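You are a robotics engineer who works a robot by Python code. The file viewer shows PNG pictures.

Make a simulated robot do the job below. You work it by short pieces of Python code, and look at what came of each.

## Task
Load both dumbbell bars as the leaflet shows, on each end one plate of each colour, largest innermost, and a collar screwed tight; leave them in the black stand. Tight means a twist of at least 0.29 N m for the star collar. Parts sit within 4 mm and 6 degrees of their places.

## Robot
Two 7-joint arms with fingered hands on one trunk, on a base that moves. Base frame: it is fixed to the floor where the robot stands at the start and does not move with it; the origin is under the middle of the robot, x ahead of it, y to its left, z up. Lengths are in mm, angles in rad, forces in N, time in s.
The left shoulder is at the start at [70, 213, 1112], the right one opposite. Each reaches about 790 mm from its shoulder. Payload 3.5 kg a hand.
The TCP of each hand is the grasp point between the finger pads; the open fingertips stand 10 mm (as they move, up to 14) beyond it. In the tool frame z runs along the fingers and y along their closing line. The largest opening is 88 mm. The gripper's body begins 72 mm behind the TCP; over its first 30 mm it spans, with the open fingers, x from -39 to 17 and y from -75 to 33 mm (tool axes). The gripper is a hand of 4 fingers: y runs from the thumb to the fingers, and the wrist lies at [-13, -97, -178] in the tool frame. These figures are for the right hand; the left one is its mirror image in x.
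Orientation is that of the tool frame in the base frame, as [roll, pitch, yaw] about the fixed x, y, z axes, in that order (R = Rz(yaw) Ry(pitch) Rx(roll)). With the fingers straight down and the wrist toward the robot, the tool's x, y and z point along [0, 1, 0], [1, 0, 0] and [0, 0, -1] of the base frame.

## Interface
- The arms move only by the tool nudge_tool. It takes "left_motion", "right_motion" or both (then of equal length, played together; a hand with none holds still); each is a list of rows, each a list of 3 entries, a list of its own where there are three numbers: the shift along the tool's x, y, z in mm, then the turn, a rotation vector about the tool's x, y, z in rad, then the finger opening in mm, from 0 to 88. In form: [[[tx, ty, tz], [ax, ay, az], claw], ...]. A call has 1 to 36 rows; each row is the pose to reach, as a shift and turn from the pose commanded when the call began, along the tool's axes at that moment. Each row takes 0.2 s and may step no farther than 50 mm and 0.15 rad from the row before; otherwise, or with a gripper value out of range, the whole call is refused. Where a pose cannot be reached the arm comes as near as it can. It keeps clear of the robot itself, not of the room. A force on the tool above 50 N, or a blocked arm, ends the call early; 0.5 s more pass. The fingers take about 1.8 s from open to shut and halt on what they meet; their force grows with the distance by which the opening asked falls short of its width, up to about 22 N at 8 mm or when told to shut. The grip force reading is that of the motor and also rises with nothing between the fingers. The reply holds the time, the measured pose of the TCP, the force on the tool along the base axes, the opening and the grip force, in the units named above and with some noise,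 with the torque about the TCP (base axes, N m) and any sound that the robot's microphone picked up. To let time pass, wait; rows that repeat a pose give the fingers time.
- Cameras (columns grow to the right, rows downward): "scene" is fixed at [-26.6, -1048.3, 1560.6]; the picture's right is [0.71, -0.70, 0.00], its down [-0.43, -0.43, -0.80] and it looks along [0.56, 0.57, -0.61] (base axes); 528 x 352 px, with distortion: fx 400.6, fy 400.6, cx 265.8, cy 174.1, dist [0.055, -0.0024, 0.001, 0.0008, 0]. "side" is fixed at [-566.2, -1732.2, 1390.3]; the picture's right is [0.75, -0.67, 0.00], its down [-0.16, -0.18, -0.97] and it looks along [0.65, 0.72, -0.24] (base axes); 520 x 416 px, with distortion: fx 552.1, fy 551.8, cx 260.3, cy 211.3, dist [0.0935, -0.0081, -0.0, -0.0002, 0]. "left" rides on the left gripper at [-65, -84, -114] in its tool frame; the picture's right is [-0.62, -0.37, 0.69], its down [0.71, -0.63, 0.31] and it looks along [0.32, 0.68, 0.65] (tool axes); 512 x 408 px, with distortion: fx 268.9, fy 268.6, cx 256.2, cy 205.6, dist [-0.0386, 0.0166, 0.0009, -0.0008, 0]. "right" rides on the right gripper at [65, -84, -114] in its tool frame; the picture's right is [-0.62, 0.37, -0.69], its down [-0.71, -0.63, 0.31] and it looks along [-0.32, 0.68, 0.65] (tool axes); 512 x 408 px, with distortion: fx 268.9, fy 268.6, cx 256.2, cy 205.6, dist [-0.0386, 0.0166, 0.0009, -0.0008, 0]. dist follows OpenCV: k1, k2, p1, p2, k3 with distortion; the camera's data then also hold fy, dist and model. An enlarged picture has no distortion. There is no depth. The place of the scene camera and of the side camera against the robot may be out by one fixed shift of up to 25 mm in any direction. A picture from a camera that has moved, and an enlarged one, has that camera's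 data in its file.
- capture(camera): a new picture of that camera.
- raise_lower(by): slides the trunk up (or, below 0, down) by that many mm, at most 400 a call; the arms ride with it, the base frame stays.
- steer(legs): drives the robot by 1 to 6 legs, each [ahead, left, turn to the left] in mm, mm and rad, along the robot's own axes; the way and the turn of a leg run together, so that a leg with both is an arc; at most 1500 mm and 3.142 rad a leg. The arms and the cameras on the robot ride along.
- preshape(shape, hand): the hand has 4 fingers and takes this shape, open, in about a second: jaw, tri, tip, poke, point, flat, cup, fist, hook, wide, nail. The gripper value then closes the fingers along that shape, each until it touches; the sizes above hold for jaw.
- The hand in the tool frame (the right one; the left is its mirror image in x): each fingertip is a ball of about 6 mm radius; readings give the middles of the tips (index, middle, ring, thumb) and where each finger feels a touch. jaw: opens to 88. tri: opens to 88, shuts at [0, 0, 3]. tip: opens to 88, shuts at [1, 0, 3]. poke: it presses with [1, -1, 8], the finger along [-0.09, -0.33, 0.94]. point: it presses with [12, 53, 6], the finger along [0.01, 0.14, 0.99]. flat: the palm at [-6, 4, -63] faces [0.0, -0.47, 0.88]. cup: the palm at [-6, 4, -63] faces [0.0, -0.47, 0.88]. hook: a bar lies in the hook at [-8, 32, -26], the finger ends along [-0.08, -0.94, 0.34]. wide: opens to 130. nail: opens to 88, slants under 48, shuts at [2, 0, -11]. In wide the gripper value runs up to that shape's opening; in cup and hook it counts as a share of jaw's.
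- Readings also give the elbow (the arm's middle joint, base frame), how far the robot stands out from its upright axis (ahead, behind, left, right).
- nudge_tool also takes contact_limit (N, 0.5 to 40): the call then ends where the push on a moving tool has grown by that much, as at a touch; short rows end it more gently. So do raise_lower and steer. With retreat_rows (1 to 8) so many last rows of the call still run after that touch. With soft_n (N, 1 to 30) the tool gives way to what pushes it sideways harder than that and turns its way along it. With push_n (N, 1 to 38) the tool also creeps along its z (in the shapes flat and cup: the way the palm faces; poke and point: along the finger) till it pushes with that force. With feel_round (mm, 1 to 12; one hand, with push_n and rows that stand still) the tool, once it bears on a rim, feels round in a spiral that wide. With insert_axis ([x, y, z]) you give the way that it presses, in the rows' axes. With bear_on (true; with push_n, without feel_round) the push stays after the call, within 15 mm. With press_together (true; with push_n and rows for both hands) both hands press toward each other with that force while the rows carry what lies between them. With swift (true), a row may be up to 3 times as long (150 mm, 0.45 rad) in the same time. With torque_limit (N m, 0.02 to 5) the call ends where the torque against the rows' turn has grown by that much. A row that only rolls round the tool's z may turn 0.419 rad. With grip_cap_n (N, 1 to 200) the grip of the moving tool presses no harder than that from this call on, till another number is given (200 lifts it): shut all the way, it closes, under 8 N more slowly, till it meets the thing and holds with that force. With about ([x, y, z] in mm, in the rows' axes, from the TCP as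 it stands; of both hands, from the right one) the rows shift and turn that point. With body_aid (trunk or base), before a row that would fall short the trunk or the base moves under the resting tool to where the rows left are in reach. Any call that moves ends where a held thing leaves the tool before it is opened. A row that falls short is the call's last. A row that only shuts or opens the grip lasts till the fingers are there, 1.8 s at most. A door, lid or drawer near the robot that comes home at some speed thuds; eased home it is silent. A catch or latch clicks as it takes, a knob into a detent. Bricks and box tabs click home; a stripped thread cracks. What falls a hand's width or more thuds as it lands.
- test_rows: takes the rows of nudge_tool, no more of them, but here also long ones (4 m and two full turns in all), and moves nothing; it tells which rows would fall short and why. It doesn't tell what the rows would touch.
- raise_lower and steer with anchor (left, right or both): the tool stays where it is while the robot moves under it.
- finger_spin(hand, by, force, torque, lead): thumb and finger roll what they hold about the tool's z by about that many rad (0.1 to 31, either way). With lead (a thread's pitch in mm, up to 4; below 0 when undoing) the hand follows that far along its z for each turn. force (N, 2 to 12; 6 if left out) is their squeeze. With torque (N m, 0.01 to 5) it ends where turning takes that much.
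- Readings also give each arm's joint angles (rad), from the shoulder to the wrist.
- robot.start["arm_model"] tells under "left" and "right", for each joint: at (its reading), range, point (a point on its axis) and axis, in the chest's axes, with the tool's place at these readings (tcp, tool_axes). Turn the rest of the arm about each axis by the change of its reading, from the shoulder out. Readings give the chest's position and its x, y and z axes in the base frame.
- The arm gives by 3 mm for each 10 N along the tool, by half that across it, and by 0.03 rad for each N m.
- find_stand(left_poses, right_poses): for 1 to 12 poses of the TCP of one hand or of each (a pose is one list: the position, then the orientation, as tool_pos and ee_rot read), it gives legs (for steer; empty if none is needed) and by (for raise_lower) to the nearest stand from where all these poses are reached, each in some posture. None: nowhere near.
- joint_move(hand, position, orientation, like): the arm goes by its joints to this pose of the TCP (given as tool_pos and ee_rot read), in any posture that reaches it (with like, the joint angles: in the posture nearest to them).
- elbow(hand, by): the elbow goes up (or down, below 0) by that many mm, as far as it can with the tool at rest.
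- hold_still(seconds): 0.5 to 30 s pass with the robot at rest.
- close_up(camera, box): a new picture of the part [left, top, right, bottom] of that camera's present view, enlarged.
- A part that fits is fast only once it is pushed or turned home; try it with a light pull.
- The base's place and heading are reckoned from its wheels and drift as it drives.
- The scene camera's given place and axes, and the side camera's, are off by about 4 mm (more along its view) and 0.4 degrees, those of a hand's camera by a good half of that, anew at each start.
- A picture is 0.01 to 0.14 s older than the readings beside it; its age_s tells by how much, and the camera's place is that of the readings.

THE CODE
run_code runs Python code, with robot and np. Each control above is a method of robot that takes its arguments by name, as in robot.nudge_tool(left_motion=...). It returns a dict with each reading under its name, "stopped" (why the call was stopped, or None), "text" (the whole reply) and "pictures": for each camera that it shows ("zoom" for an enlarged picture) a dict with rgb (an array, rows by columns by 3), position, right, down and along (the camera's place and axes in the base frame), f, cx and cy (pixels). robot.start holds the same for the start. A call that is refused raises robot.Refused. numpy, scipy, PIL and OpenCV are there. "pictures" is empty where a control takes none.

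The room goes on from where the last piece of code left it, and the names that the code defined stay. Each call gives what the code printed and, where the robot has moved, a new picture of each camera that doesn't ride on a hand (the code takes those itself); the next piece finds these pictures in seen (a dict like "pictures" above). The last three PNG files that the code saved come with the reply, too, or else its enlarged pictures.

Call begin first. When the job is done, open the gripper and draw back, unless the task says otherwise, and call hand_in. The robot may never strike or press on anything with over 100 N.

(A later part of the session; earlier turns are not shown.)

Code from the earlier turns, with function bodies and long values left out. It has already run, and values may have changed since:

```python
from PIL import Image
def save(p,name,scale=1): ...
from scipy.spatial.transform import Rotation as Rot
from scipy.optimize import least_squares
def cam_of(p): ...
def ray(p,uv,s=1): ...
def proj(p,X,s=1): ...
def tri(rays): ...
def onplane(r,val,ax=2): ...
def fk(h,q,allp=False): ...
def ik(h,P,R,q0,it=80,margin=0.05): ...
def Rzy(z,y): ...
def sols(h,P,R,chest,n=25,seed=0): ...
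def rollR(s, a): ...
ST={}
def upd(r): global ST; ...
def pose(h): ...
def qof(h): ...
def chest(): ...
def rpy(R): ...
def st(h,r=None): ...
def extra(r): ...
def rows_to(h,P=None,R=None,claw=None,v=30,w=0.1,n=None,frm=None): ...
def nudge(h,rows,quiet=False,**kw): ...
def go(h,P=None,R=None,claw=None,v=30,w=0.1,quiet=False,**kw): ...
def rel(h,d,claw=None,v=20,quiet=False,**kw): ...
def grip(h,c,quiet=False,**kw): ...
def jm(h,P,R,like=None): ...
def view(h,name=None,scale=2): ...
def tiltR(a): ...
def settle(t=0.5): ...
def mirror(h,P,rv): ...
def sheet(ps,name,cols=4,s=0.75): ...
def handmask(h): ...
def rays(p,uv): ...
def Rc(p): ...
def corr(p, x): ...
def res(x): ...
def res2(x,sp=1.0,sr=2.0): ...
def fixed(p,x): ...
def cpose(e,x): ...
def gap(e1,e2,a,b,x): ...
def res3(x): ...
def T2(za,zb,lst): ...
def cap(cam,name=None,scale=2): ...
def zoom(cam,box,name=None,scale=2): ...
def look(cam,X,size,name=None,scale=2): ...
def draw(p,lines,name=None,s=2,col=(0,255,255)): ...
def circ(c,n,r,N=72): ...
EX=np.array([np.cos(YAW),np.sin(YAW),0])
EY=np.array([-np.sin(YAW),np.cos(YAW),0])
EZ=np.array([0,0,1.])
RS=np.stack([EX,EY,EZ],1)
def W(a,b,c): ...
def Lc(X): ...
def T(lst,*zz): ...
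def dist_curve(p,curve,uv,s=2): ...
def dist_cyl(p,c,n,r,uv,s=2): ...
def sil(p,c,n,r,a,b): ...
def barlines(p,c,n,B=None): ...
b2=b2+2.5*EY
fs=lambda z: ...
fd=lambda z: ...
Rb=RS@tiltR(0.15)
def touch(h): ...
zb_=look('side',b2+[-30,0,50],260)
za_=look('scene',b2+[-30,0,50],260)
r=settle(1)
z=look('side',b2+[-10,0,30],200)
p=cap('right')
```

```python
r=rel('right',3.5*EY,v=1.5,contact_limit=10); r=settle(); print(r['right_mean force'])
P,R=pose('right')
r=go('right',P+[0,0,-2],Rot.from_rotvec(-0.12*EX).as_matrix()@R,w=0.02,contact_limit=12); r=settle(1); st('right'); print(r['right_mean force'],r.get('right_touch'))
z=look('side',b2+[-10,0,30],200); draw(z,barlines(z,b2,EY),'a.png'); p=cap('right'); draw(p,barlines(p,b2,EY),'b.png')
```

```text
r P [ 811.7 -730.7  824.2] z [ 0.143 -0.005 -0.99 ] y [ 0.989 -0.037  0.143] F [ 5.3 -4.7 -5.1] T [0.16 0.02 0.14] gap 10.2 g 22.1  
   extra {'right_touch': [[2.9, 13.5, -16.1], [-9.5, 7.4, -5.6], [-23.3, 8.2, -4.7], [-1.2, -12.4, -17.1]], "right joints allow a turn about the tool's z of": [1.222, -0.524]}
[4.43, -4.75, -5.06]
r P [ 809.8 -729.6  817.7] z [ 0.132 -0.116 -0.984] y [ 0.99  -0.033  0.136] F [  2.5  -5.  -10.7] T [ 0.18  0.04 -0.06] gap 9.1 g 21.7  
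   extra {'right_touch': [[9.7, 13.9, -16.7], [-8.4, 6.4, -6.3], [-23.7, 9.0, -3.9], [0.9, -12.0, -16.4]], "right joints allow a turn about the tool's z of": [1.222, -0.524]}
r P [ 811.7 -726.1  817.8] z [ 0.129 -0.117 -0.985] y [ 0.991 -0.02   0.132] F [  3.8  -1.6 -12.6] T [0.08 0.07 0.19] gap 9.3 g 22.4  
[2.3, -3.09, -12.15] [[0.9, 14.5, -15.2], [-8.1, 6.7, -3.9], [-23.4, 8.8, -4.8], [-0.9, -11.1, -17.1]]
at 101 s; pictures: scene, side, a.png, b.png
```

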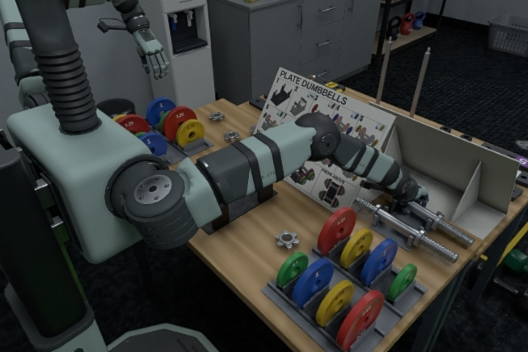

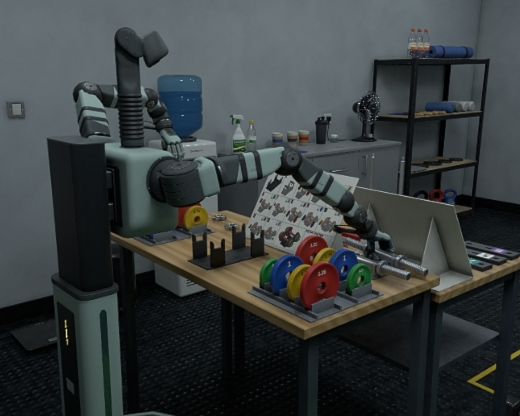

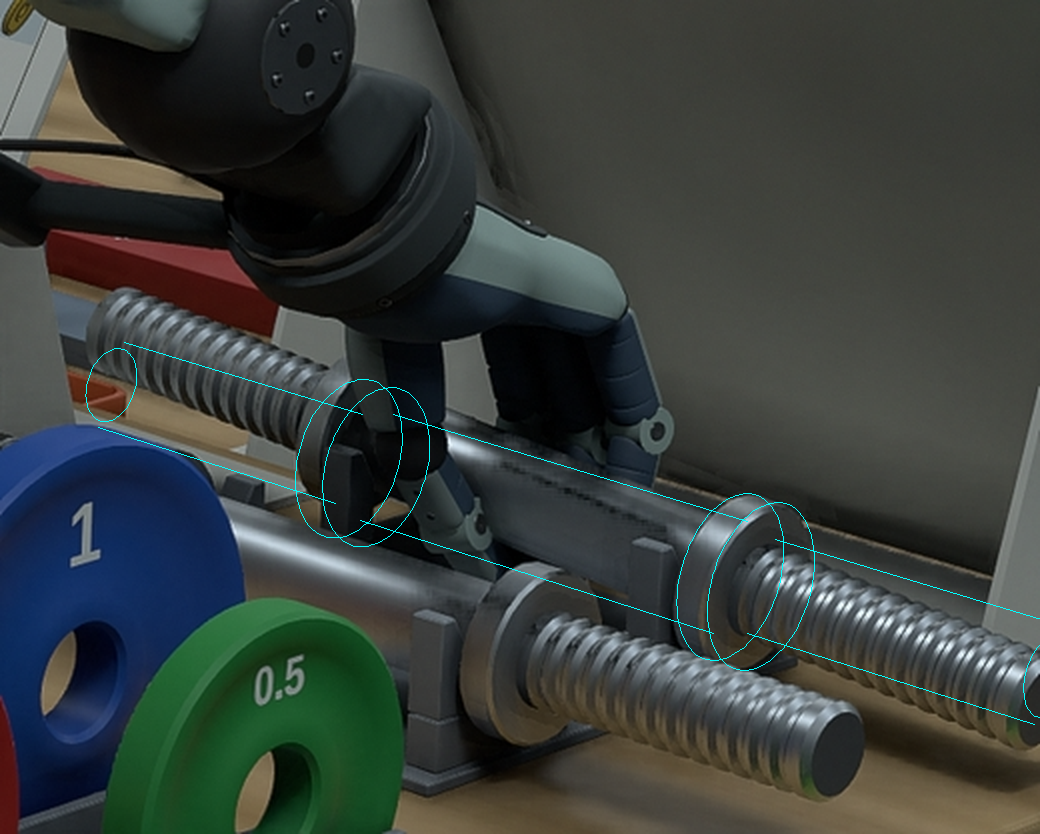

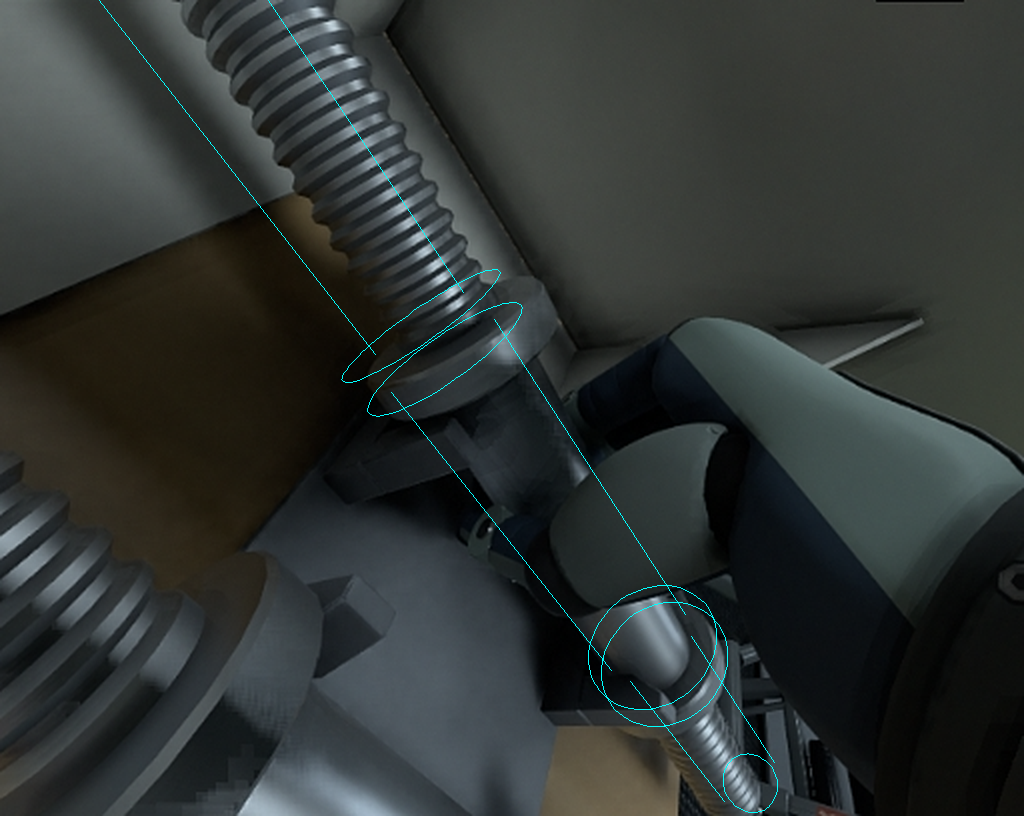

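```python
for c in (12,17,22,28,40,56): grip('right',c,quiet=True)
r=settle(); st('right'); print(r['right_mean force'],r.get('right_touch'))
r=go('right',b2+[0,0,-2],Rb,v=4,w=0.03,contact_limit=8); r=settle(1); st('right'); print(r['right_mean force'],r.get('right_touch'),r['right_fingertips'])
z=look('side',b2+[-10,0,30],200); P,R=pose('right'); tips=[[P+R@np.array(t)] for t in ST['right_fingertips']]; draw(z,barlines(z,b2,EY)+tips,'a.png'); p=cap('right'); draw(p,barlines(p,b2,EY)+tips,'b.png')
z=look('scene',b2+[-10,0,30],200); draw(z,barlines(z,b2,EY)+tips,'c.png')
```

```text
r P [ 814.1 -724.2  818.6] z [ 0.138 -0.125 -0.982] y [ 0.99  -0.022  0.142] F [-0.9 -0.9  0.5] T [-0.01  0.   -0.05] gap 54.9 g 0.0  
[-0.38, -0.05, -0.03] None
r P [ 806.7 -742.1  831.2] z [ 0.147 -0.009 -0.989] y [ 0.988 -0.045  0.147] F [-0.1 -0.1 -0.4] T [-0.03  0.    0.  ] gap 54.0 g 0.1  
   extra {"right joints allow a turn about the tool's z of": [1.222, -0.524]}
r P [ 806.7 -742.   831.3] z [ 0.147 -0.009 -0.989] y [ 0.988 -0.045  0.147] F [ 0.3  0.3 -0.6] T [-0.02  0.02 -0.01] gap 54.0 g 0.0  
[0.02, -0.21, 0.03] None [[5.0, 34.2, 2.9], [-8.9, 34.0, 3.6], [-22.8, 34.6, 0.2], [-0.9, -36.4, 2.2]]
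at 113 s; pictures: scene, side, a.png, b.png, c.png
```

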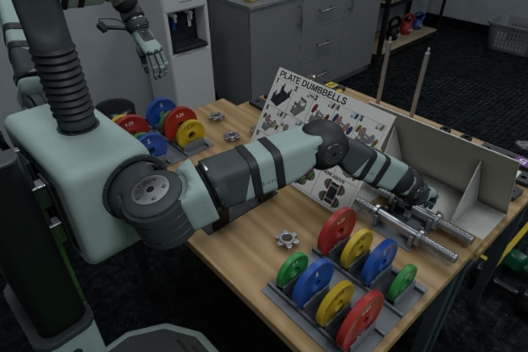

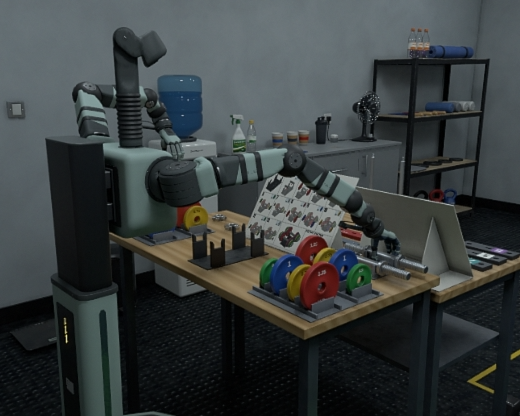

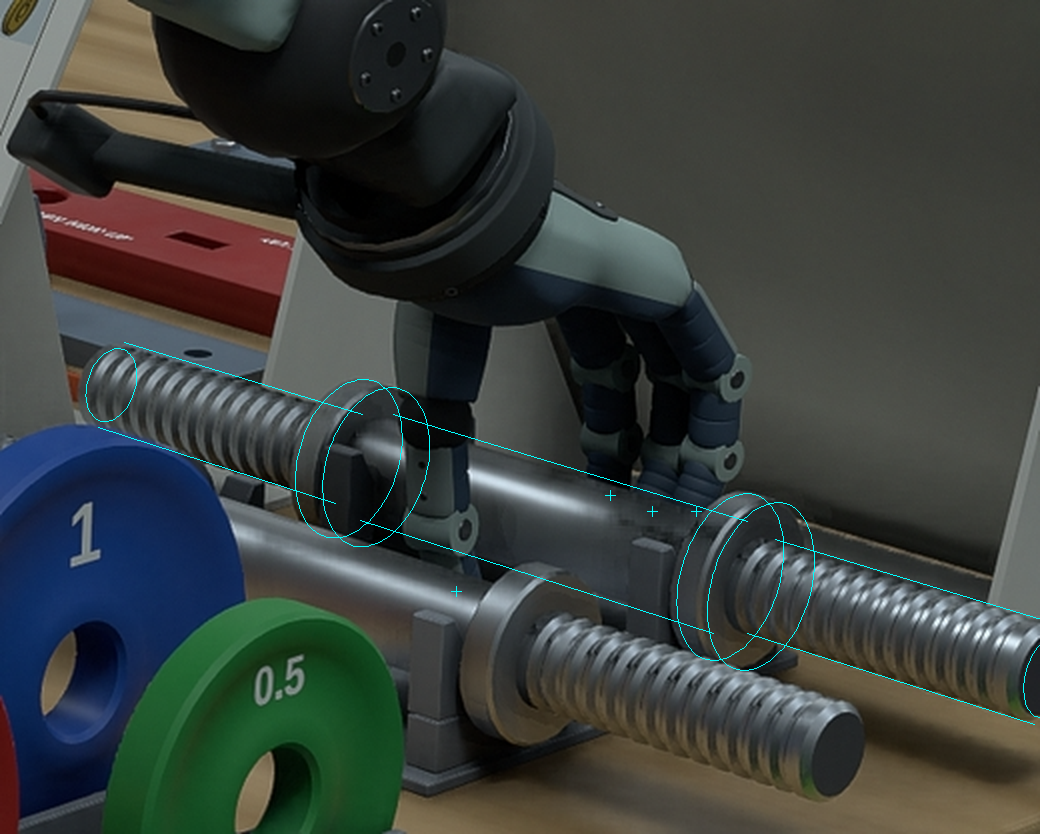

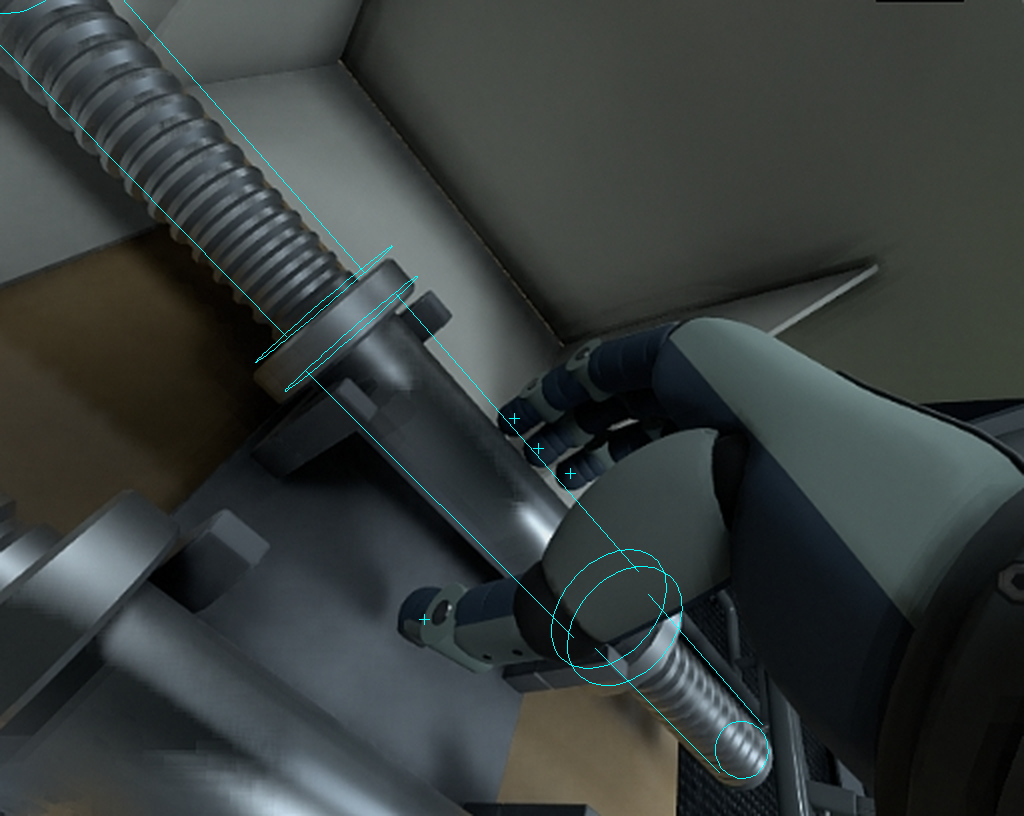

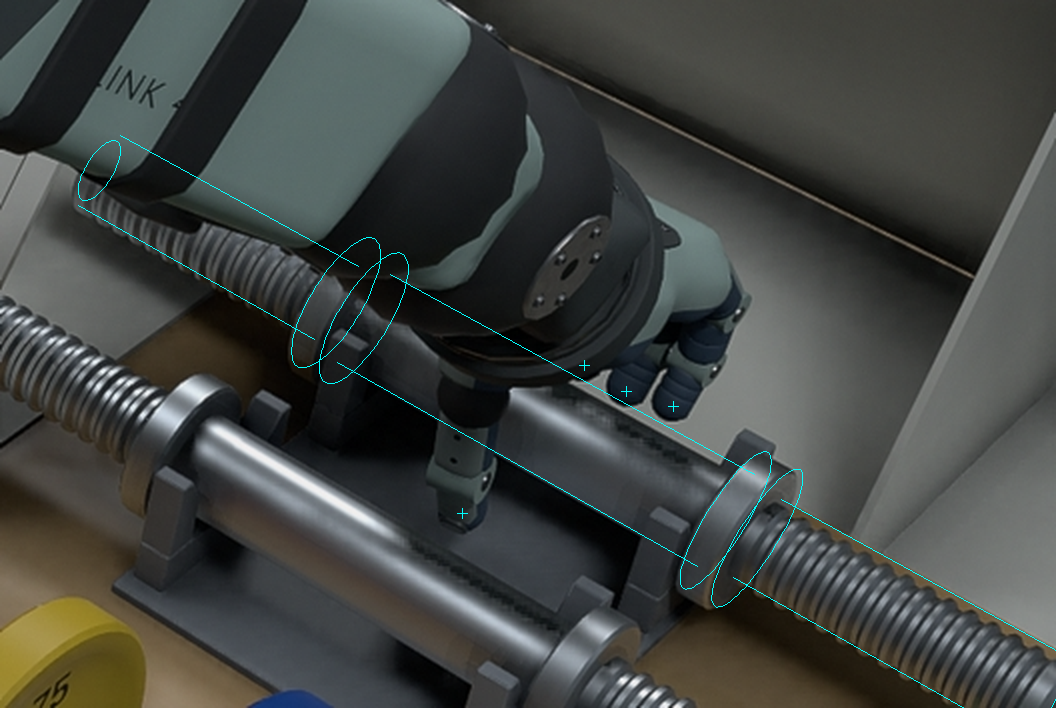

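```python
def fine(h,P,R=None,tol=0.4,n=3,**kw):
    for i in range(n):
        P0,R0=pose(h); e=np.linalg.norm(np.array(P)-P0); ea=0 if R is None else np.linalg.norm(Rot.from_matrix(R0.T@R).as_rotvec())
        if e<tol and ea<0.004: break
        r=go(h,P,R,v=8,w=0.05,quiet=True,**kw); settle()
        if r['stopped']: break
    st(h)
Rb=RS@tiltR(0.1)
b2h=b2+np.array([-1,-2.5,0])
fine('right',b2h+2*EY+[1,0,-11.5],Rb,contact_limit=8)
r=grip('right',0); r=settle(1); st('right'); print(r['right_mean force'],r.get('right_touch'))
r=rel('right',[0,0,12],v=3); r=settle(1); st('right'); print(r['right_mean force'],r.get('right_touch'))
z=look('side',b2+[-10,0,30],240); draw(z,barlines(z,b2+[0,0,10],EY),'a.png'); p=cap('right'); draw(p,barlines(p,b2h+[0,0,10],EY),'b.png')
```

```text
r P [ 811.  -739.1  821.1] z [ 0.105 -0.003 -0.994] y [ 0.993 -0.045  0.105] F [ 0.5  0.1 -0.2] T [ 0.01 -0.03  0.  ] gap 54.0 g 0.1  
r P [ 811.  -740.   817.3] z [ 0.1   -0.005 -0.995] y [ 0.994 -0.046  0.1  ] F [ 2.2 -0.3  0.6] T [ 0.03 -0.04 -0.04] gap 11.0 g 22.5  
   extra {'left_mean force': [-0.06, -0.1, 0.07], 'right_mean force': [0.39, -0.1, 0.16], 'right_touch': [[6.4, 12.0, -9.0], [-8.7, 6.4, -2.3], [-23.1, 7.5, -2.3], [1.0, -12.4, -8.5]], "right joints allow a turn about the tool's z of": [1.047, -0.349]}
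r P [ 811.3 -739.5  815.5] z [ 0.104 -0.002 -0.995] y [ 0.993 -0.047  0.104] F [-0.9  1.  -3.5] T [ 0.04 -0.02 -0.02] gap 7.6 g 21.8  
[-0.03, 1.28, -1.69] [[5.0, 13.1, -10.9], [-7.6, 7.1, -3.5], [-22.9, 7.4, -5.3], [1.7, -12.8, -8.5]]
r P [ 810.8 -738.6  832.5] z [ 0.104 -0.002 -0.995] y [ 0.993 -0.047  0.104] F [ -0.5  -0.2 -14.1] T [ 0.01 -0.01 -0.03] gap 7.2 g 22.1  
   extra {'right_touch': [[5.4, 12.4, -10.1], [-10.0, 7.1, -4.2], [-23.2, 9.9, -6.2], [0.4, -12.7, -10.6]], "right joints allow a turn about the tool's z of": [1.222, -0.349]}
r P [ 810.8 -738.4  832.7] z [ 0.102 -0.001 -0.995] y [ 0.994 -0.046  0.102] F [  0.4   0.  -12.7] T [ 0.04 -0.03  0.01] gap 7.3 g 22.4  
[-0.13, 0.17, -13.55] [[5.0, 13.7, -10.7], [-9.7, 7.3, -4.0], [-23.8, 10.4, -6.6], [-0.3, -13.5, -10.2]]
at 124 s; pictures: scene, side, a.png, b.png
```

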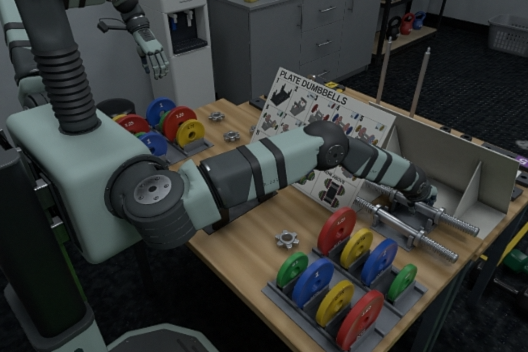

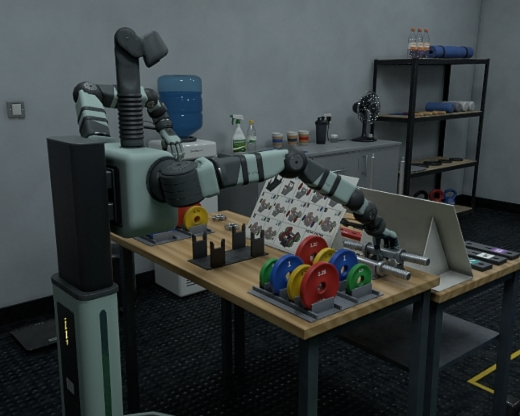

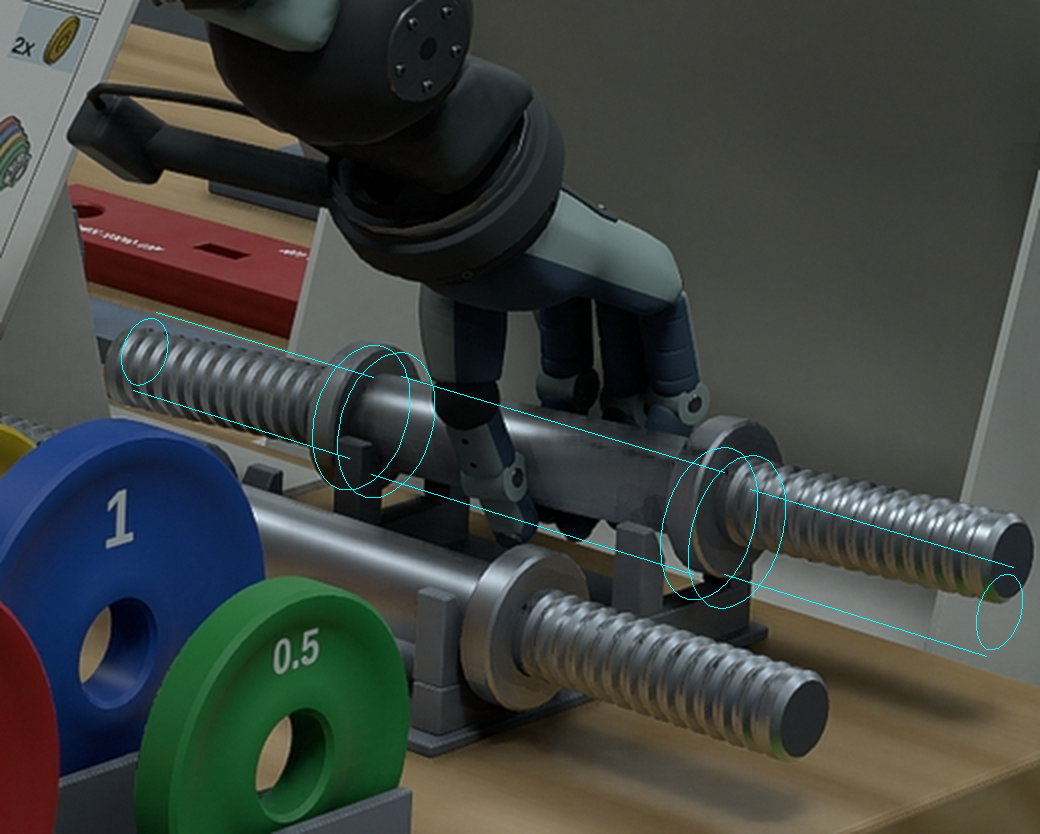

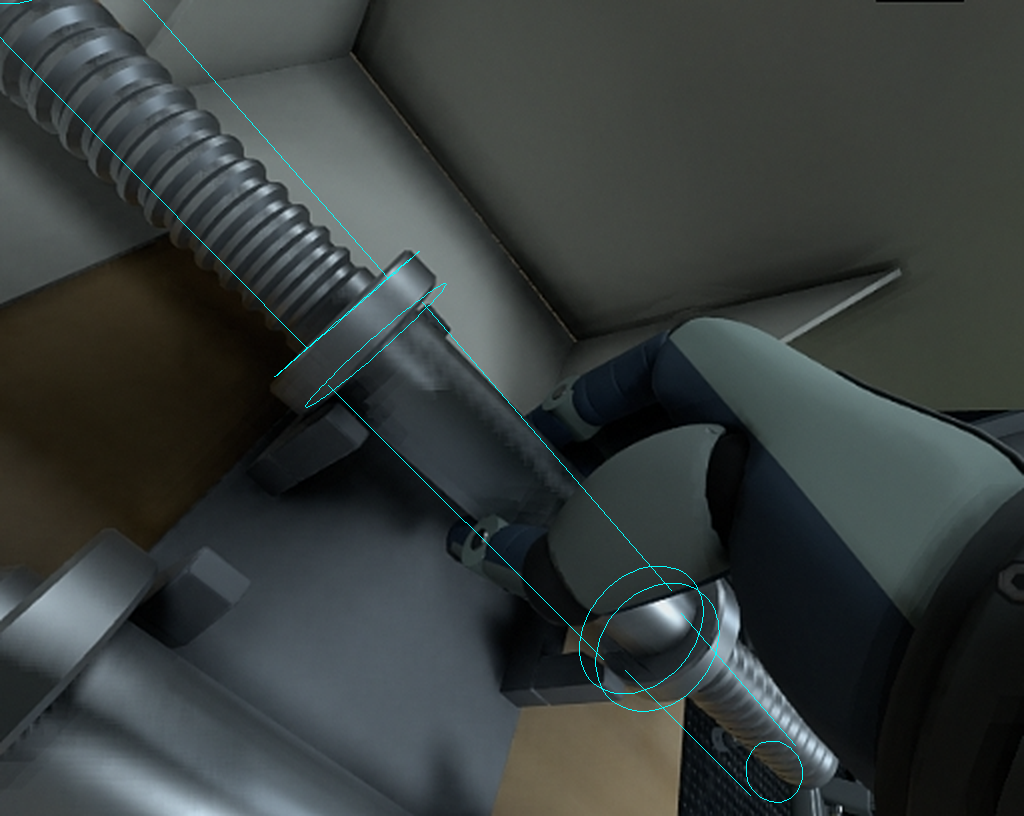

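```python
r=rel('right',[0,0,32],v=4); r=settle(1.5); st('right'); print(r['right_mean force'],r.get('right_touch'))
za_=look('side',b2+[-10,0,40],260); draw(za_,barlines(za_,b2+[0,0,46],EY),'a.png'); zb_=look('scene',b2+[-10,0,40],260); draw(zb_,barlines(zb_,b2+[0,0,46],EY),'b.png')
```

```text
r P [ 812.6 -739.2  864.4] z [ 0.102 -0.003 -0.995] y [ 0.994 -0.047  0.102] F [  0.1  -0.3 -13.5] T [-0.03 -0.01  0.07] gap 7.2 g 22.0  
   extra {'right_touch': [[8.0, 11.5, -10.7], [-9.9, 9.3, -4.8], [-23.3, 12.9, -8.9], [0.9, -13.2, -9.5]], "right joints allow a turn about the tool's z of": [1.222, -0.524]}
r P [ 812.7 -739.3  864.4] z [ 0.102 -0.003 -0.995] y [ 0.994 -0.047  0.102] F [  0.3  -0.1 -12.9] T [ 0.   -0.04 -0.03] gap 7.1 g 22.0  
[0.07, -0.15, -13.62] [[6.9, 13.1, -10.7], [-9.1, 7.8, -5.0], [-22.9, 9.3, -7.5], [2.4, -12.2, -9.7]]
at 128 s; pictures: scene, side, a.png, b.png
```

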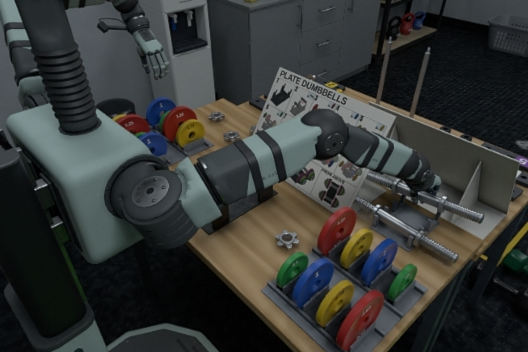

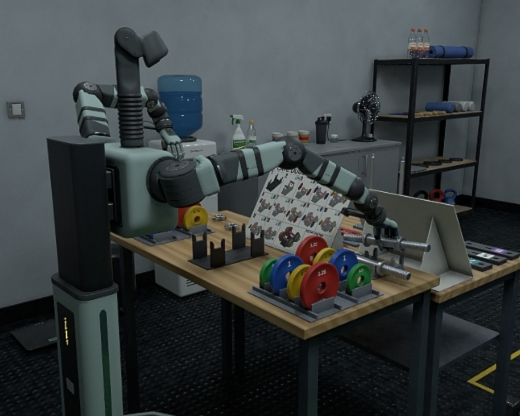

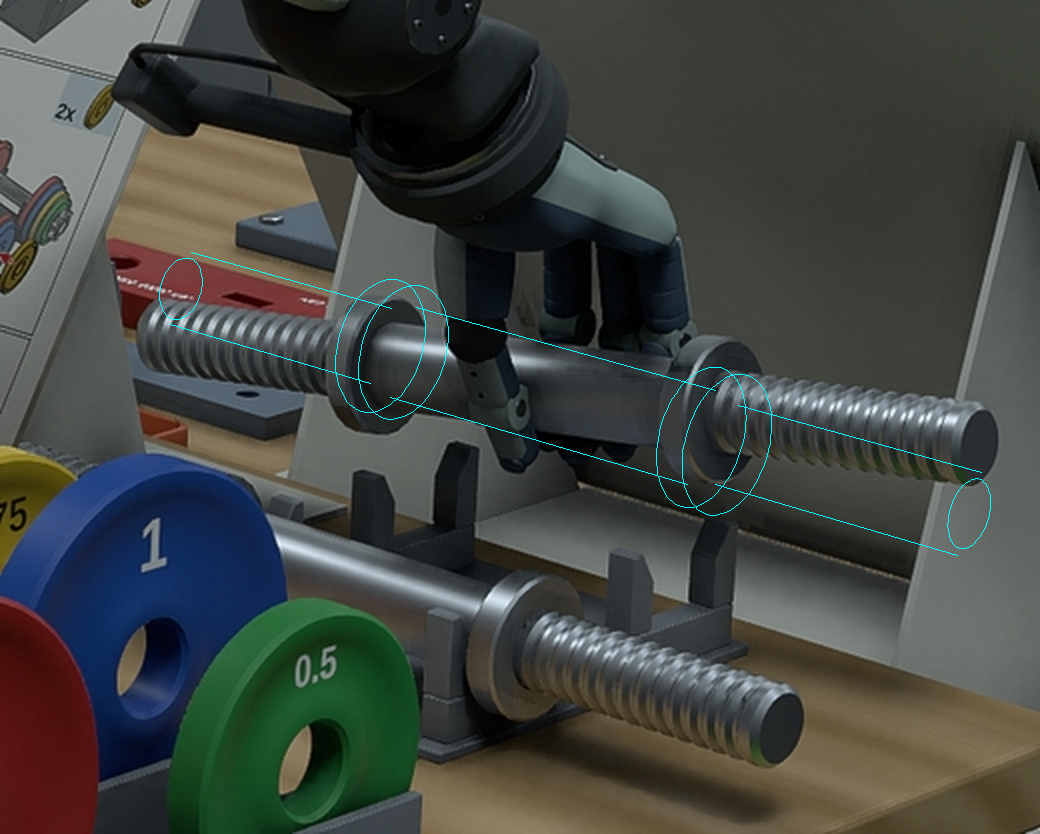

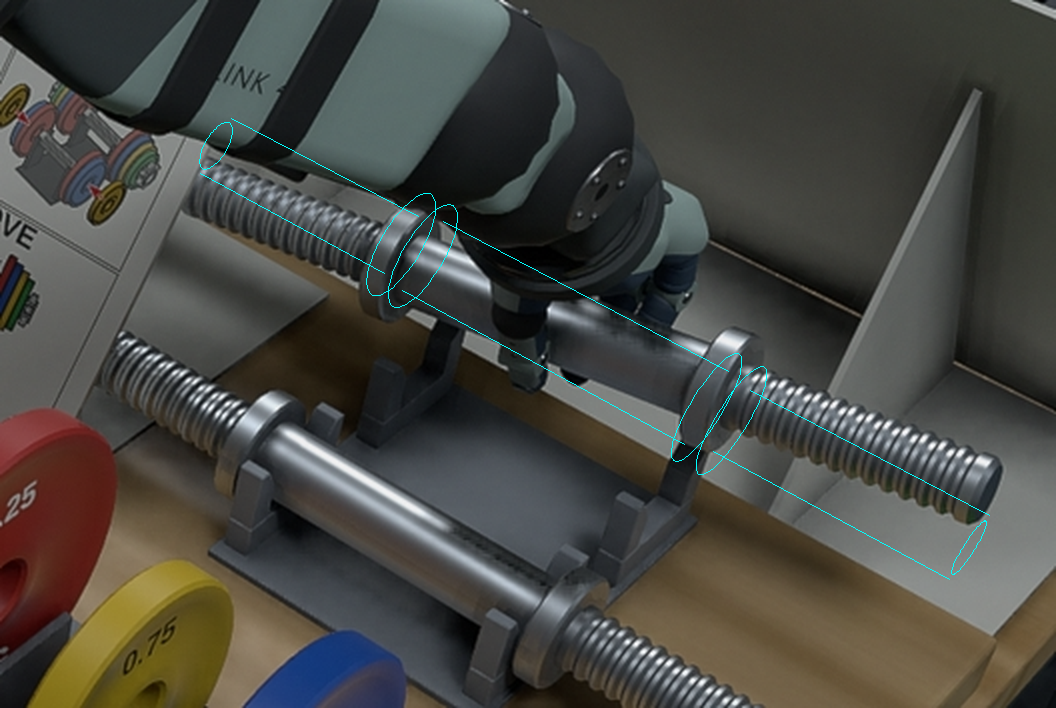

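```python
T([('outer end',(980,441),(986,488)),('inner end',(158,337),(197,192))],za_,zb_)
p0=cap('right'); settle(4); p1=cap('right')
za2=look('side',b2+[-10,0,40],260); 
im=(0.5*za_['rgb']+0.5*za2['rgb']); Image.fromarray(im.astype(np.uint8)).resize((1040,832),Image.LANCZOS).save('a.png')
print(np.abs(p0['rgb'].astype(float)-p1['rgb']).mean(), ST['right_touch'])
```

```text
outer end [ 813.4 -889.2  898.8] loc [ 333.5 -523.7  898.8] [0.4, 0.4]
inner end [ 803.3 -590.9  866.7] loc [ 309.6 -226.1  866.7] [0.0, 0.0]
3.572410832822712 [[6.6, 12.7, -12.2], [-10.2, 8.5, -4.5], [-23.6, 10.5, -7.2], [1.0, -13.0, -9.9]]
at 132 s; pictures: scene, side, a.png
```

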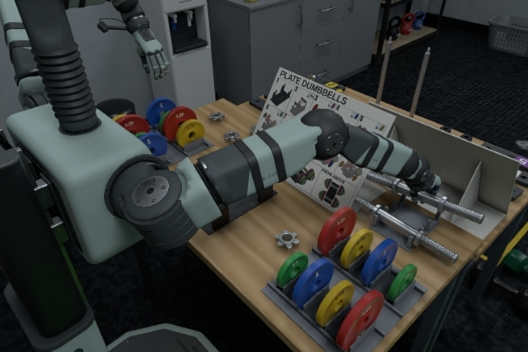

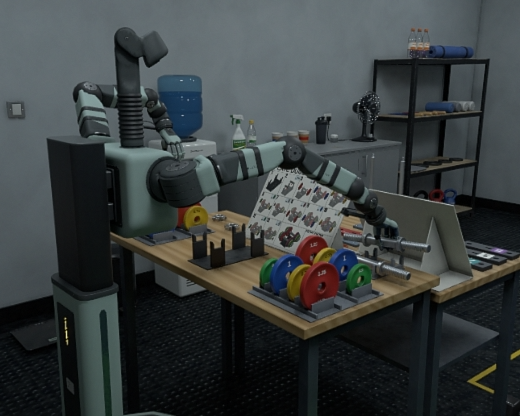

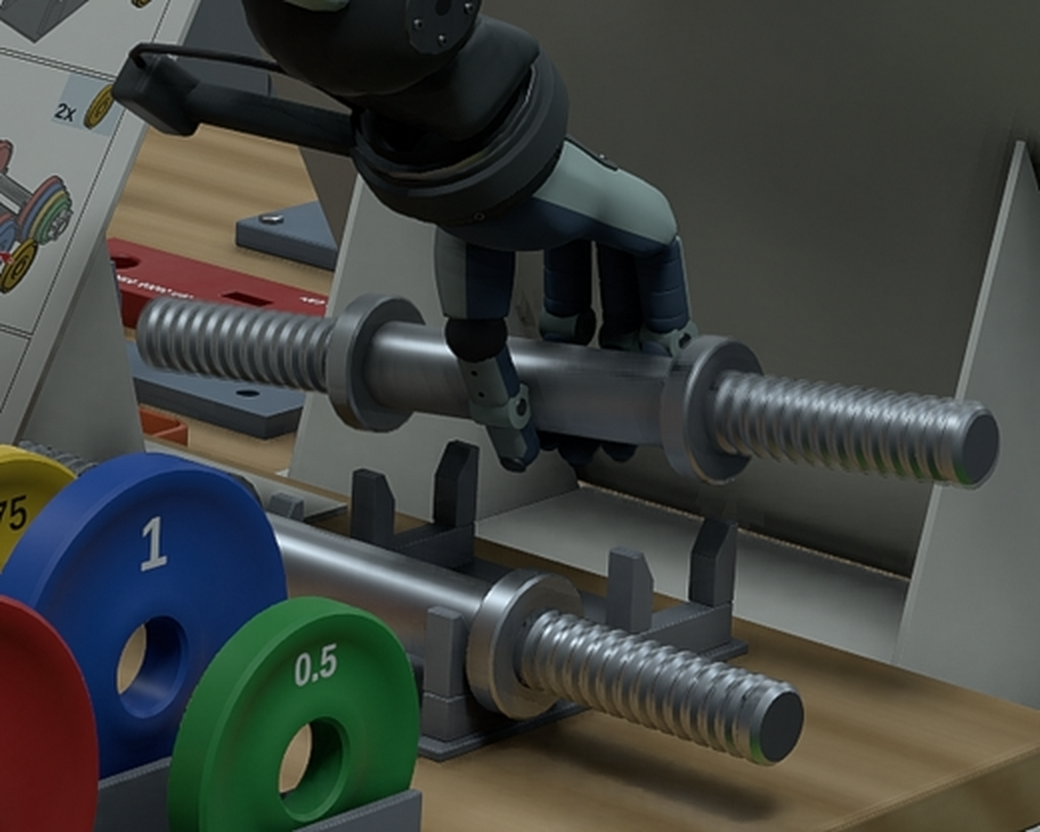

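```python
r=rel('right',[0,0,14],v=5,quiet=True)
r=rel('right',[-10,-70,10],v=8,quiet=True)
r=rel('right',[-60,0,110],v=10); settle(); print(ST.get('right_touch'))
Rb=pose('right')[1]
print(robot.test_rows(right_motion=rows_to('right',[590,-780,1000],Rb))['text'][:400])
print(robot.test_rows(right_motion=rows_to('right',[590,-360,960],Rb))['text'][:400])
z=look('side',pose('right')[0],400,'a.png')
```

```text
r P [ 741.6 -809.8  997.3] z [ 0.104 -0.002 -0.995] y [ 0.994 -0.044  0.104] F [  0.    0.5 -13.5] T [ 0.01 -0.05  0.  ] gap 7.4 g 21.9  
   extra {'right_touch': [[6.6, 11.7, -10.7], [-8.4, 7.4, -5.8], [-24.0, 10.0, -6.7], [0.3, -13.0, -11.0]], "right joints allow a turn about the tool's z of": [1.92, -0.698]}
[[5.7, 12.1, -10.7], [-8.9, 6.7, -4.8], [-24.4, 9.5, -7.0], [1.5, -13.1, -9.9]]
every row is in reach
right fingertips at the last pose, as now bent (base frame): [[596.0, -774.0, 1000.0], [594.0, -788.0, 1000.0], [595.0, -802.0, 1003.0], [579.0, -778.0, 999.0]]
every row is in reach
right fingertips at the last pose, as now bent (base frame): [[599.0, -355.0, 959.0], [596.0, -368.0, 959.0], [598.0, -383.0, 962.0], [581.0, -358.0, 958.0]]
at 141 s; pictures: scene, side, a.png
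```

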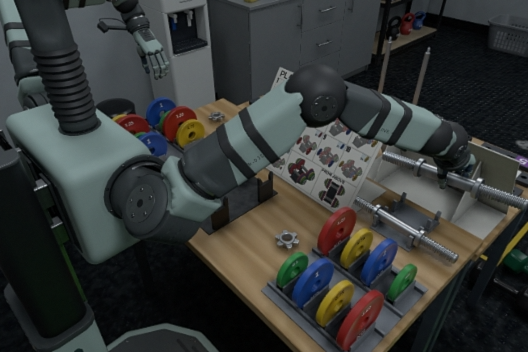

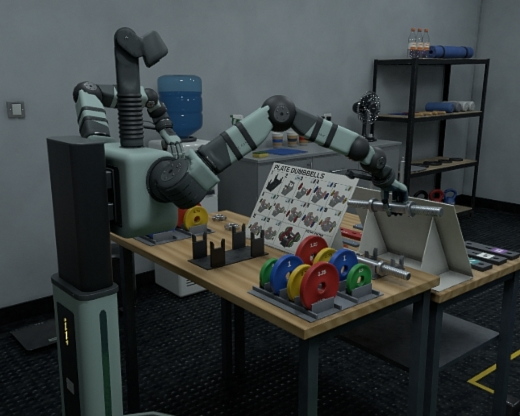

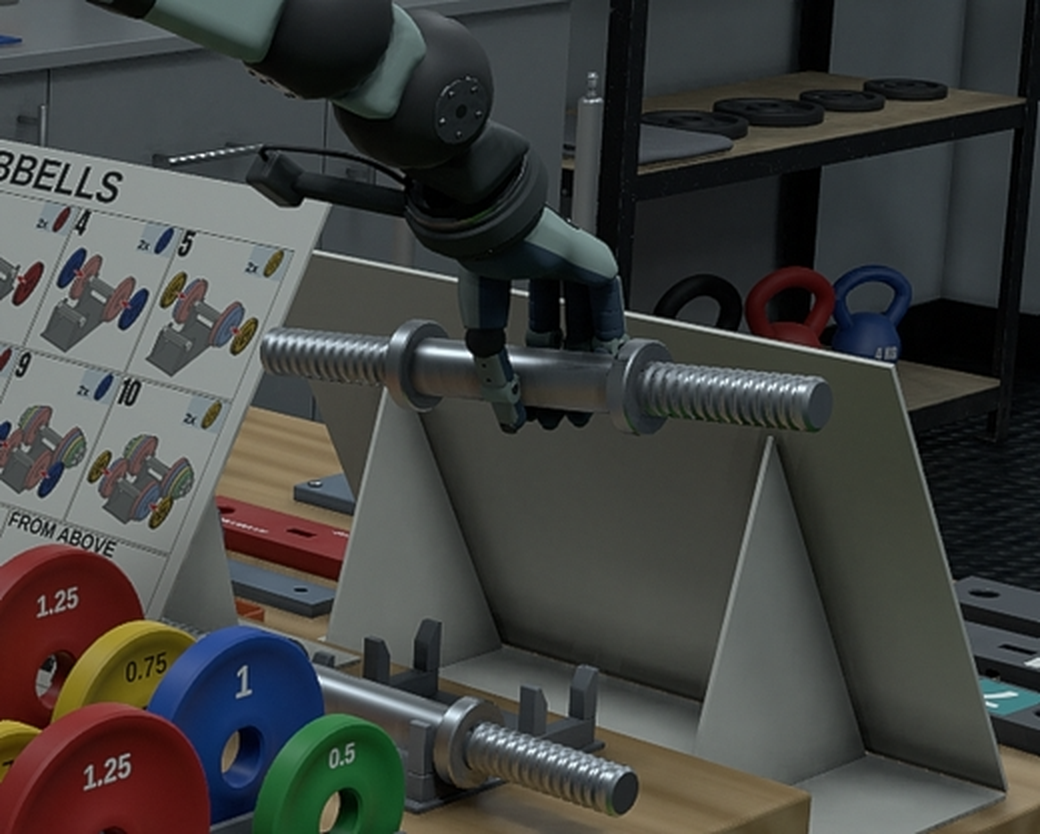

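```python
go('right',[650,-780,1000],v=14,quiet=True)
r=upd(robot.raise_lower(by=90,anchor='both')); print(r['stopped'],ST['chest position'])
go('right',[600,-450,990],v=16,quiet=True)
go('right',W(80,0,935),v=12); settle(1); print(ST.get('right_touch'),qof('right'),ST['right_elbow'])
za_=look('side',W(80,0,930),260,'a.png'); zb_=look('scene',W(80,0,930),260,'b.png'); p=cap('right','c.png')
```

```text
None [120.7, -354.8, 1213.3]
r P [ 584.2 -353.2  934.7] z [ 0.105 -0.005 -0.994] y [ 0.993 -0.047  0.105] F [  1.2   0.1 -13.7] T [-0.02 -0.03  0.02] gap 7.3 g 22.1  
   extra {'right_touch': [[7.2, 11.1, -10.2], None, [-26.3, 14.8, -14.0], [0.2, -12.1, -10.6]], "right joints allow a turn about the tool's z of": [0.349, -3.316]}
[[5.9, 11.2, -9.8], [-9.3, 6.4, -6.3], [-24.4, 14.3, -13.4], [1.6, -13.3, -10.5]] [ 2.115 -0.229  0.801  1.953  0.969  0.433  0.579] [435.1, -483.7, 1342.9]
at 156 s; pictures: scene, side, a.png, b.png, c.png
```

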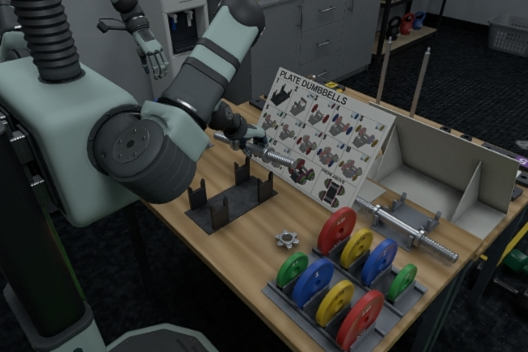

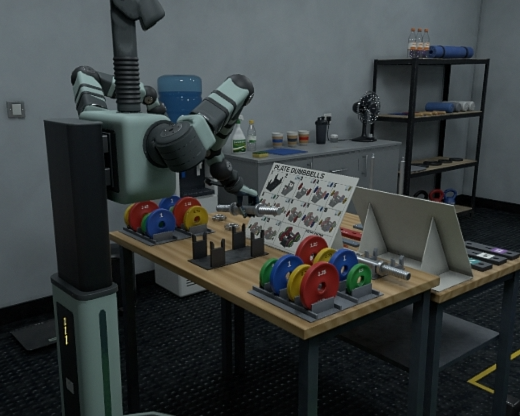

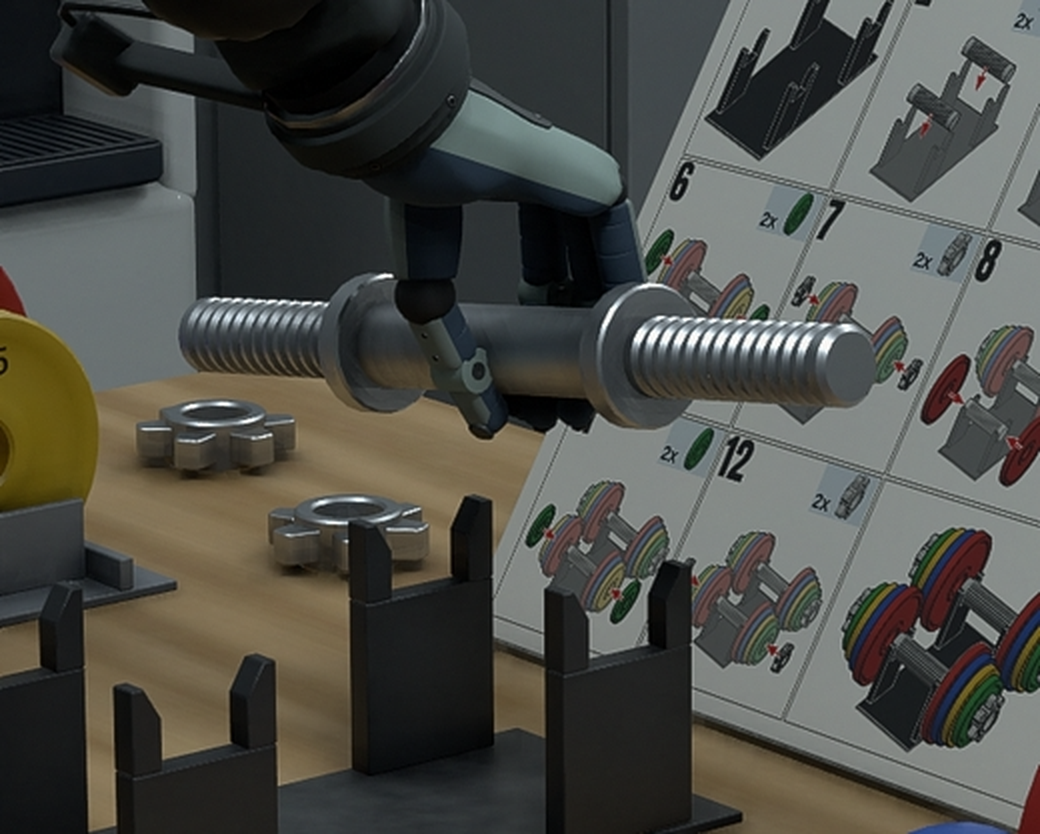

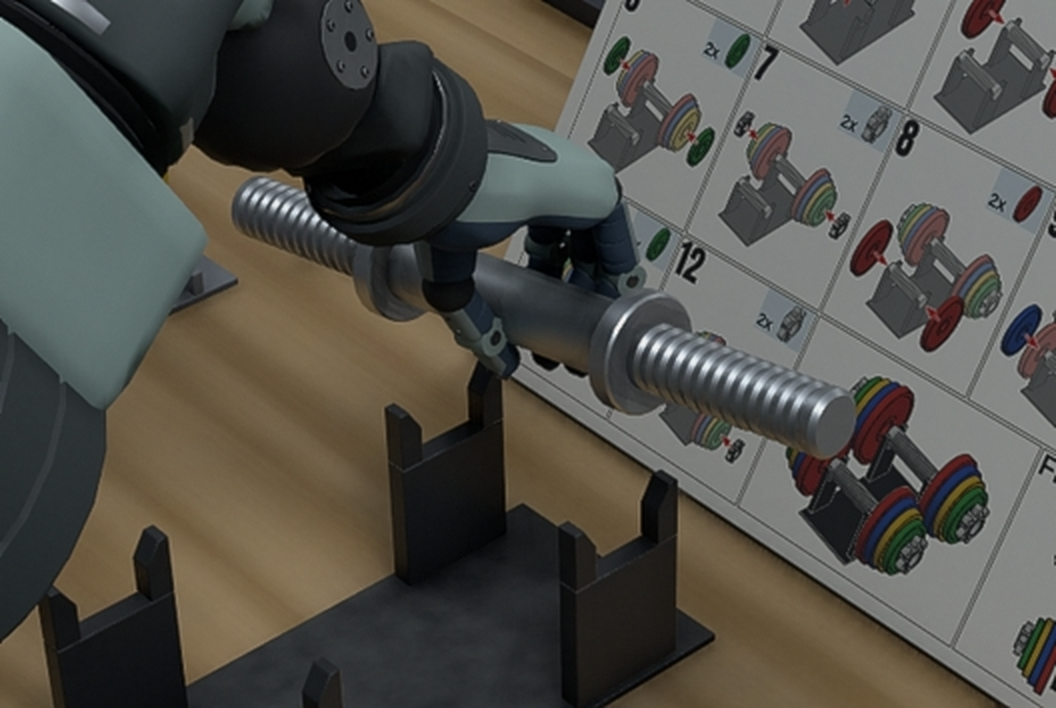

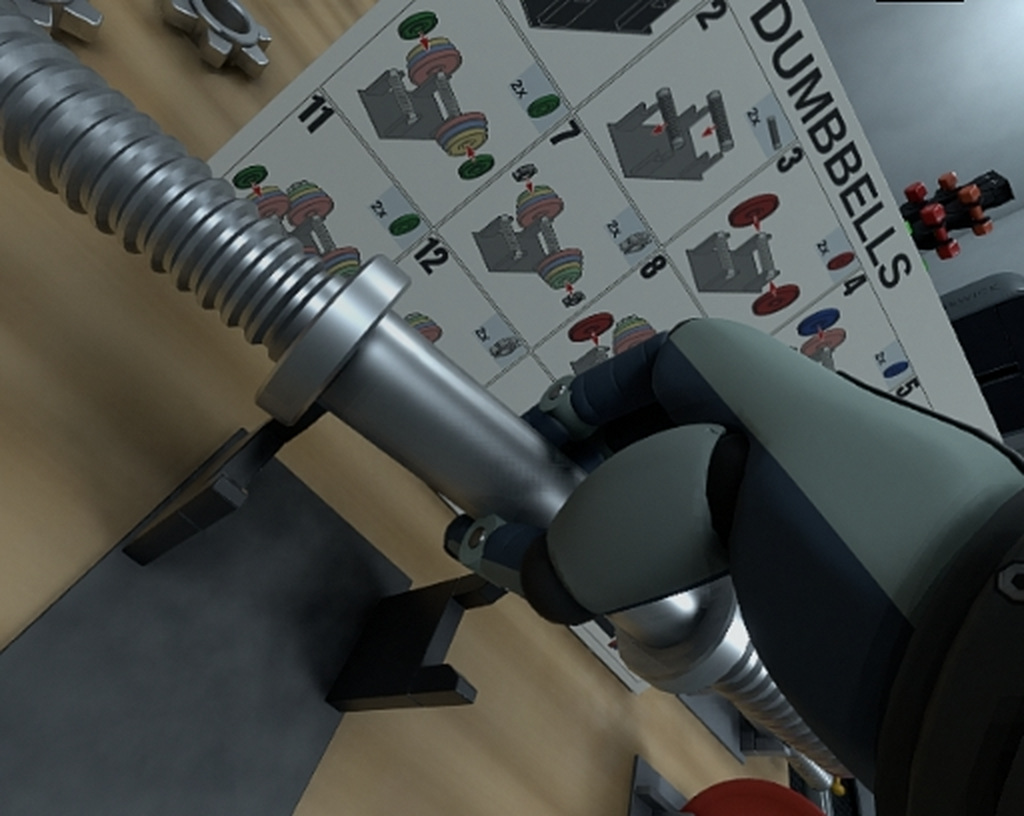

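```python
def fitbar(obs,c0,n0):
    # obs: (pic, kind, s, pts): kind 'pt' -> axis point at s; 'circ' -> (s,r) circle
    def unpack(x): n=np.array(n0)+x[3]*EX+x[4]*EZ; return np.array(c0)+x[:3],n/np.linalg.norm(n)
    def f(x):
        c,n=unpack(x); o=[]
        for p,k,s,pts in obs:
            if k=='pt': o+=list(proj(p,c+n*s,2)[0]-np.array(pts))
            elif k=='circ': o+=list(dist_curve(p,circ(c+n*s[0],n,s[1]),np.array(pts,float)))
            else: o+=list(dist_cyl(p,c,n,s,pts))
        return np.array(o)
    s=least_squares(f,np.zeros(5),x_scale=[1,1,1,.01,.01]); c,n=unpack(s.x); print('bar',Lc(c).round(1),(RS.T@n).round(3),'res',s.fun.round(1)); return c,n
c,n=fitbar([(za_,'pt',-153,(851,366)),(zb_,'pt',-153,(834,423)),(za_,'circ',(67.5,22),[(319,340),(335,290),(332,388)]),(zb_,'circ',(67.5,22),[(352,275),(362,303)]),
 (za_,'circ',(151,12.3),[(178,333),(192,300),(186,364)]),(zb_,'circ',(151,12.3),[(231,210),(245,182)]),(za_,'circ',(-58,22),[(579,357),(600,298),(595,407)]),(zb_,'circ',(-58,22),[(588,360),(605,310)])],W(80,0,953),EY+[-.1,0,-.15])
draw(za_,barlines(za_,c,n),'a.png'); draw(p,barlines(p,c,n),'b.png')
```

```text
bar [ 77.7   2.5 952.1] [-0.065  0.987 -0.144] res [-0.1 -0.8  1.9  0.1 -2.9  0.2 -2.4 -0.5  0.3  0.3  2.3  2.8  0.1 -1.4  0.1  0.4 -0.2 -0.2  0.3]
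at 156 s; pictures: a.png, b.png
```

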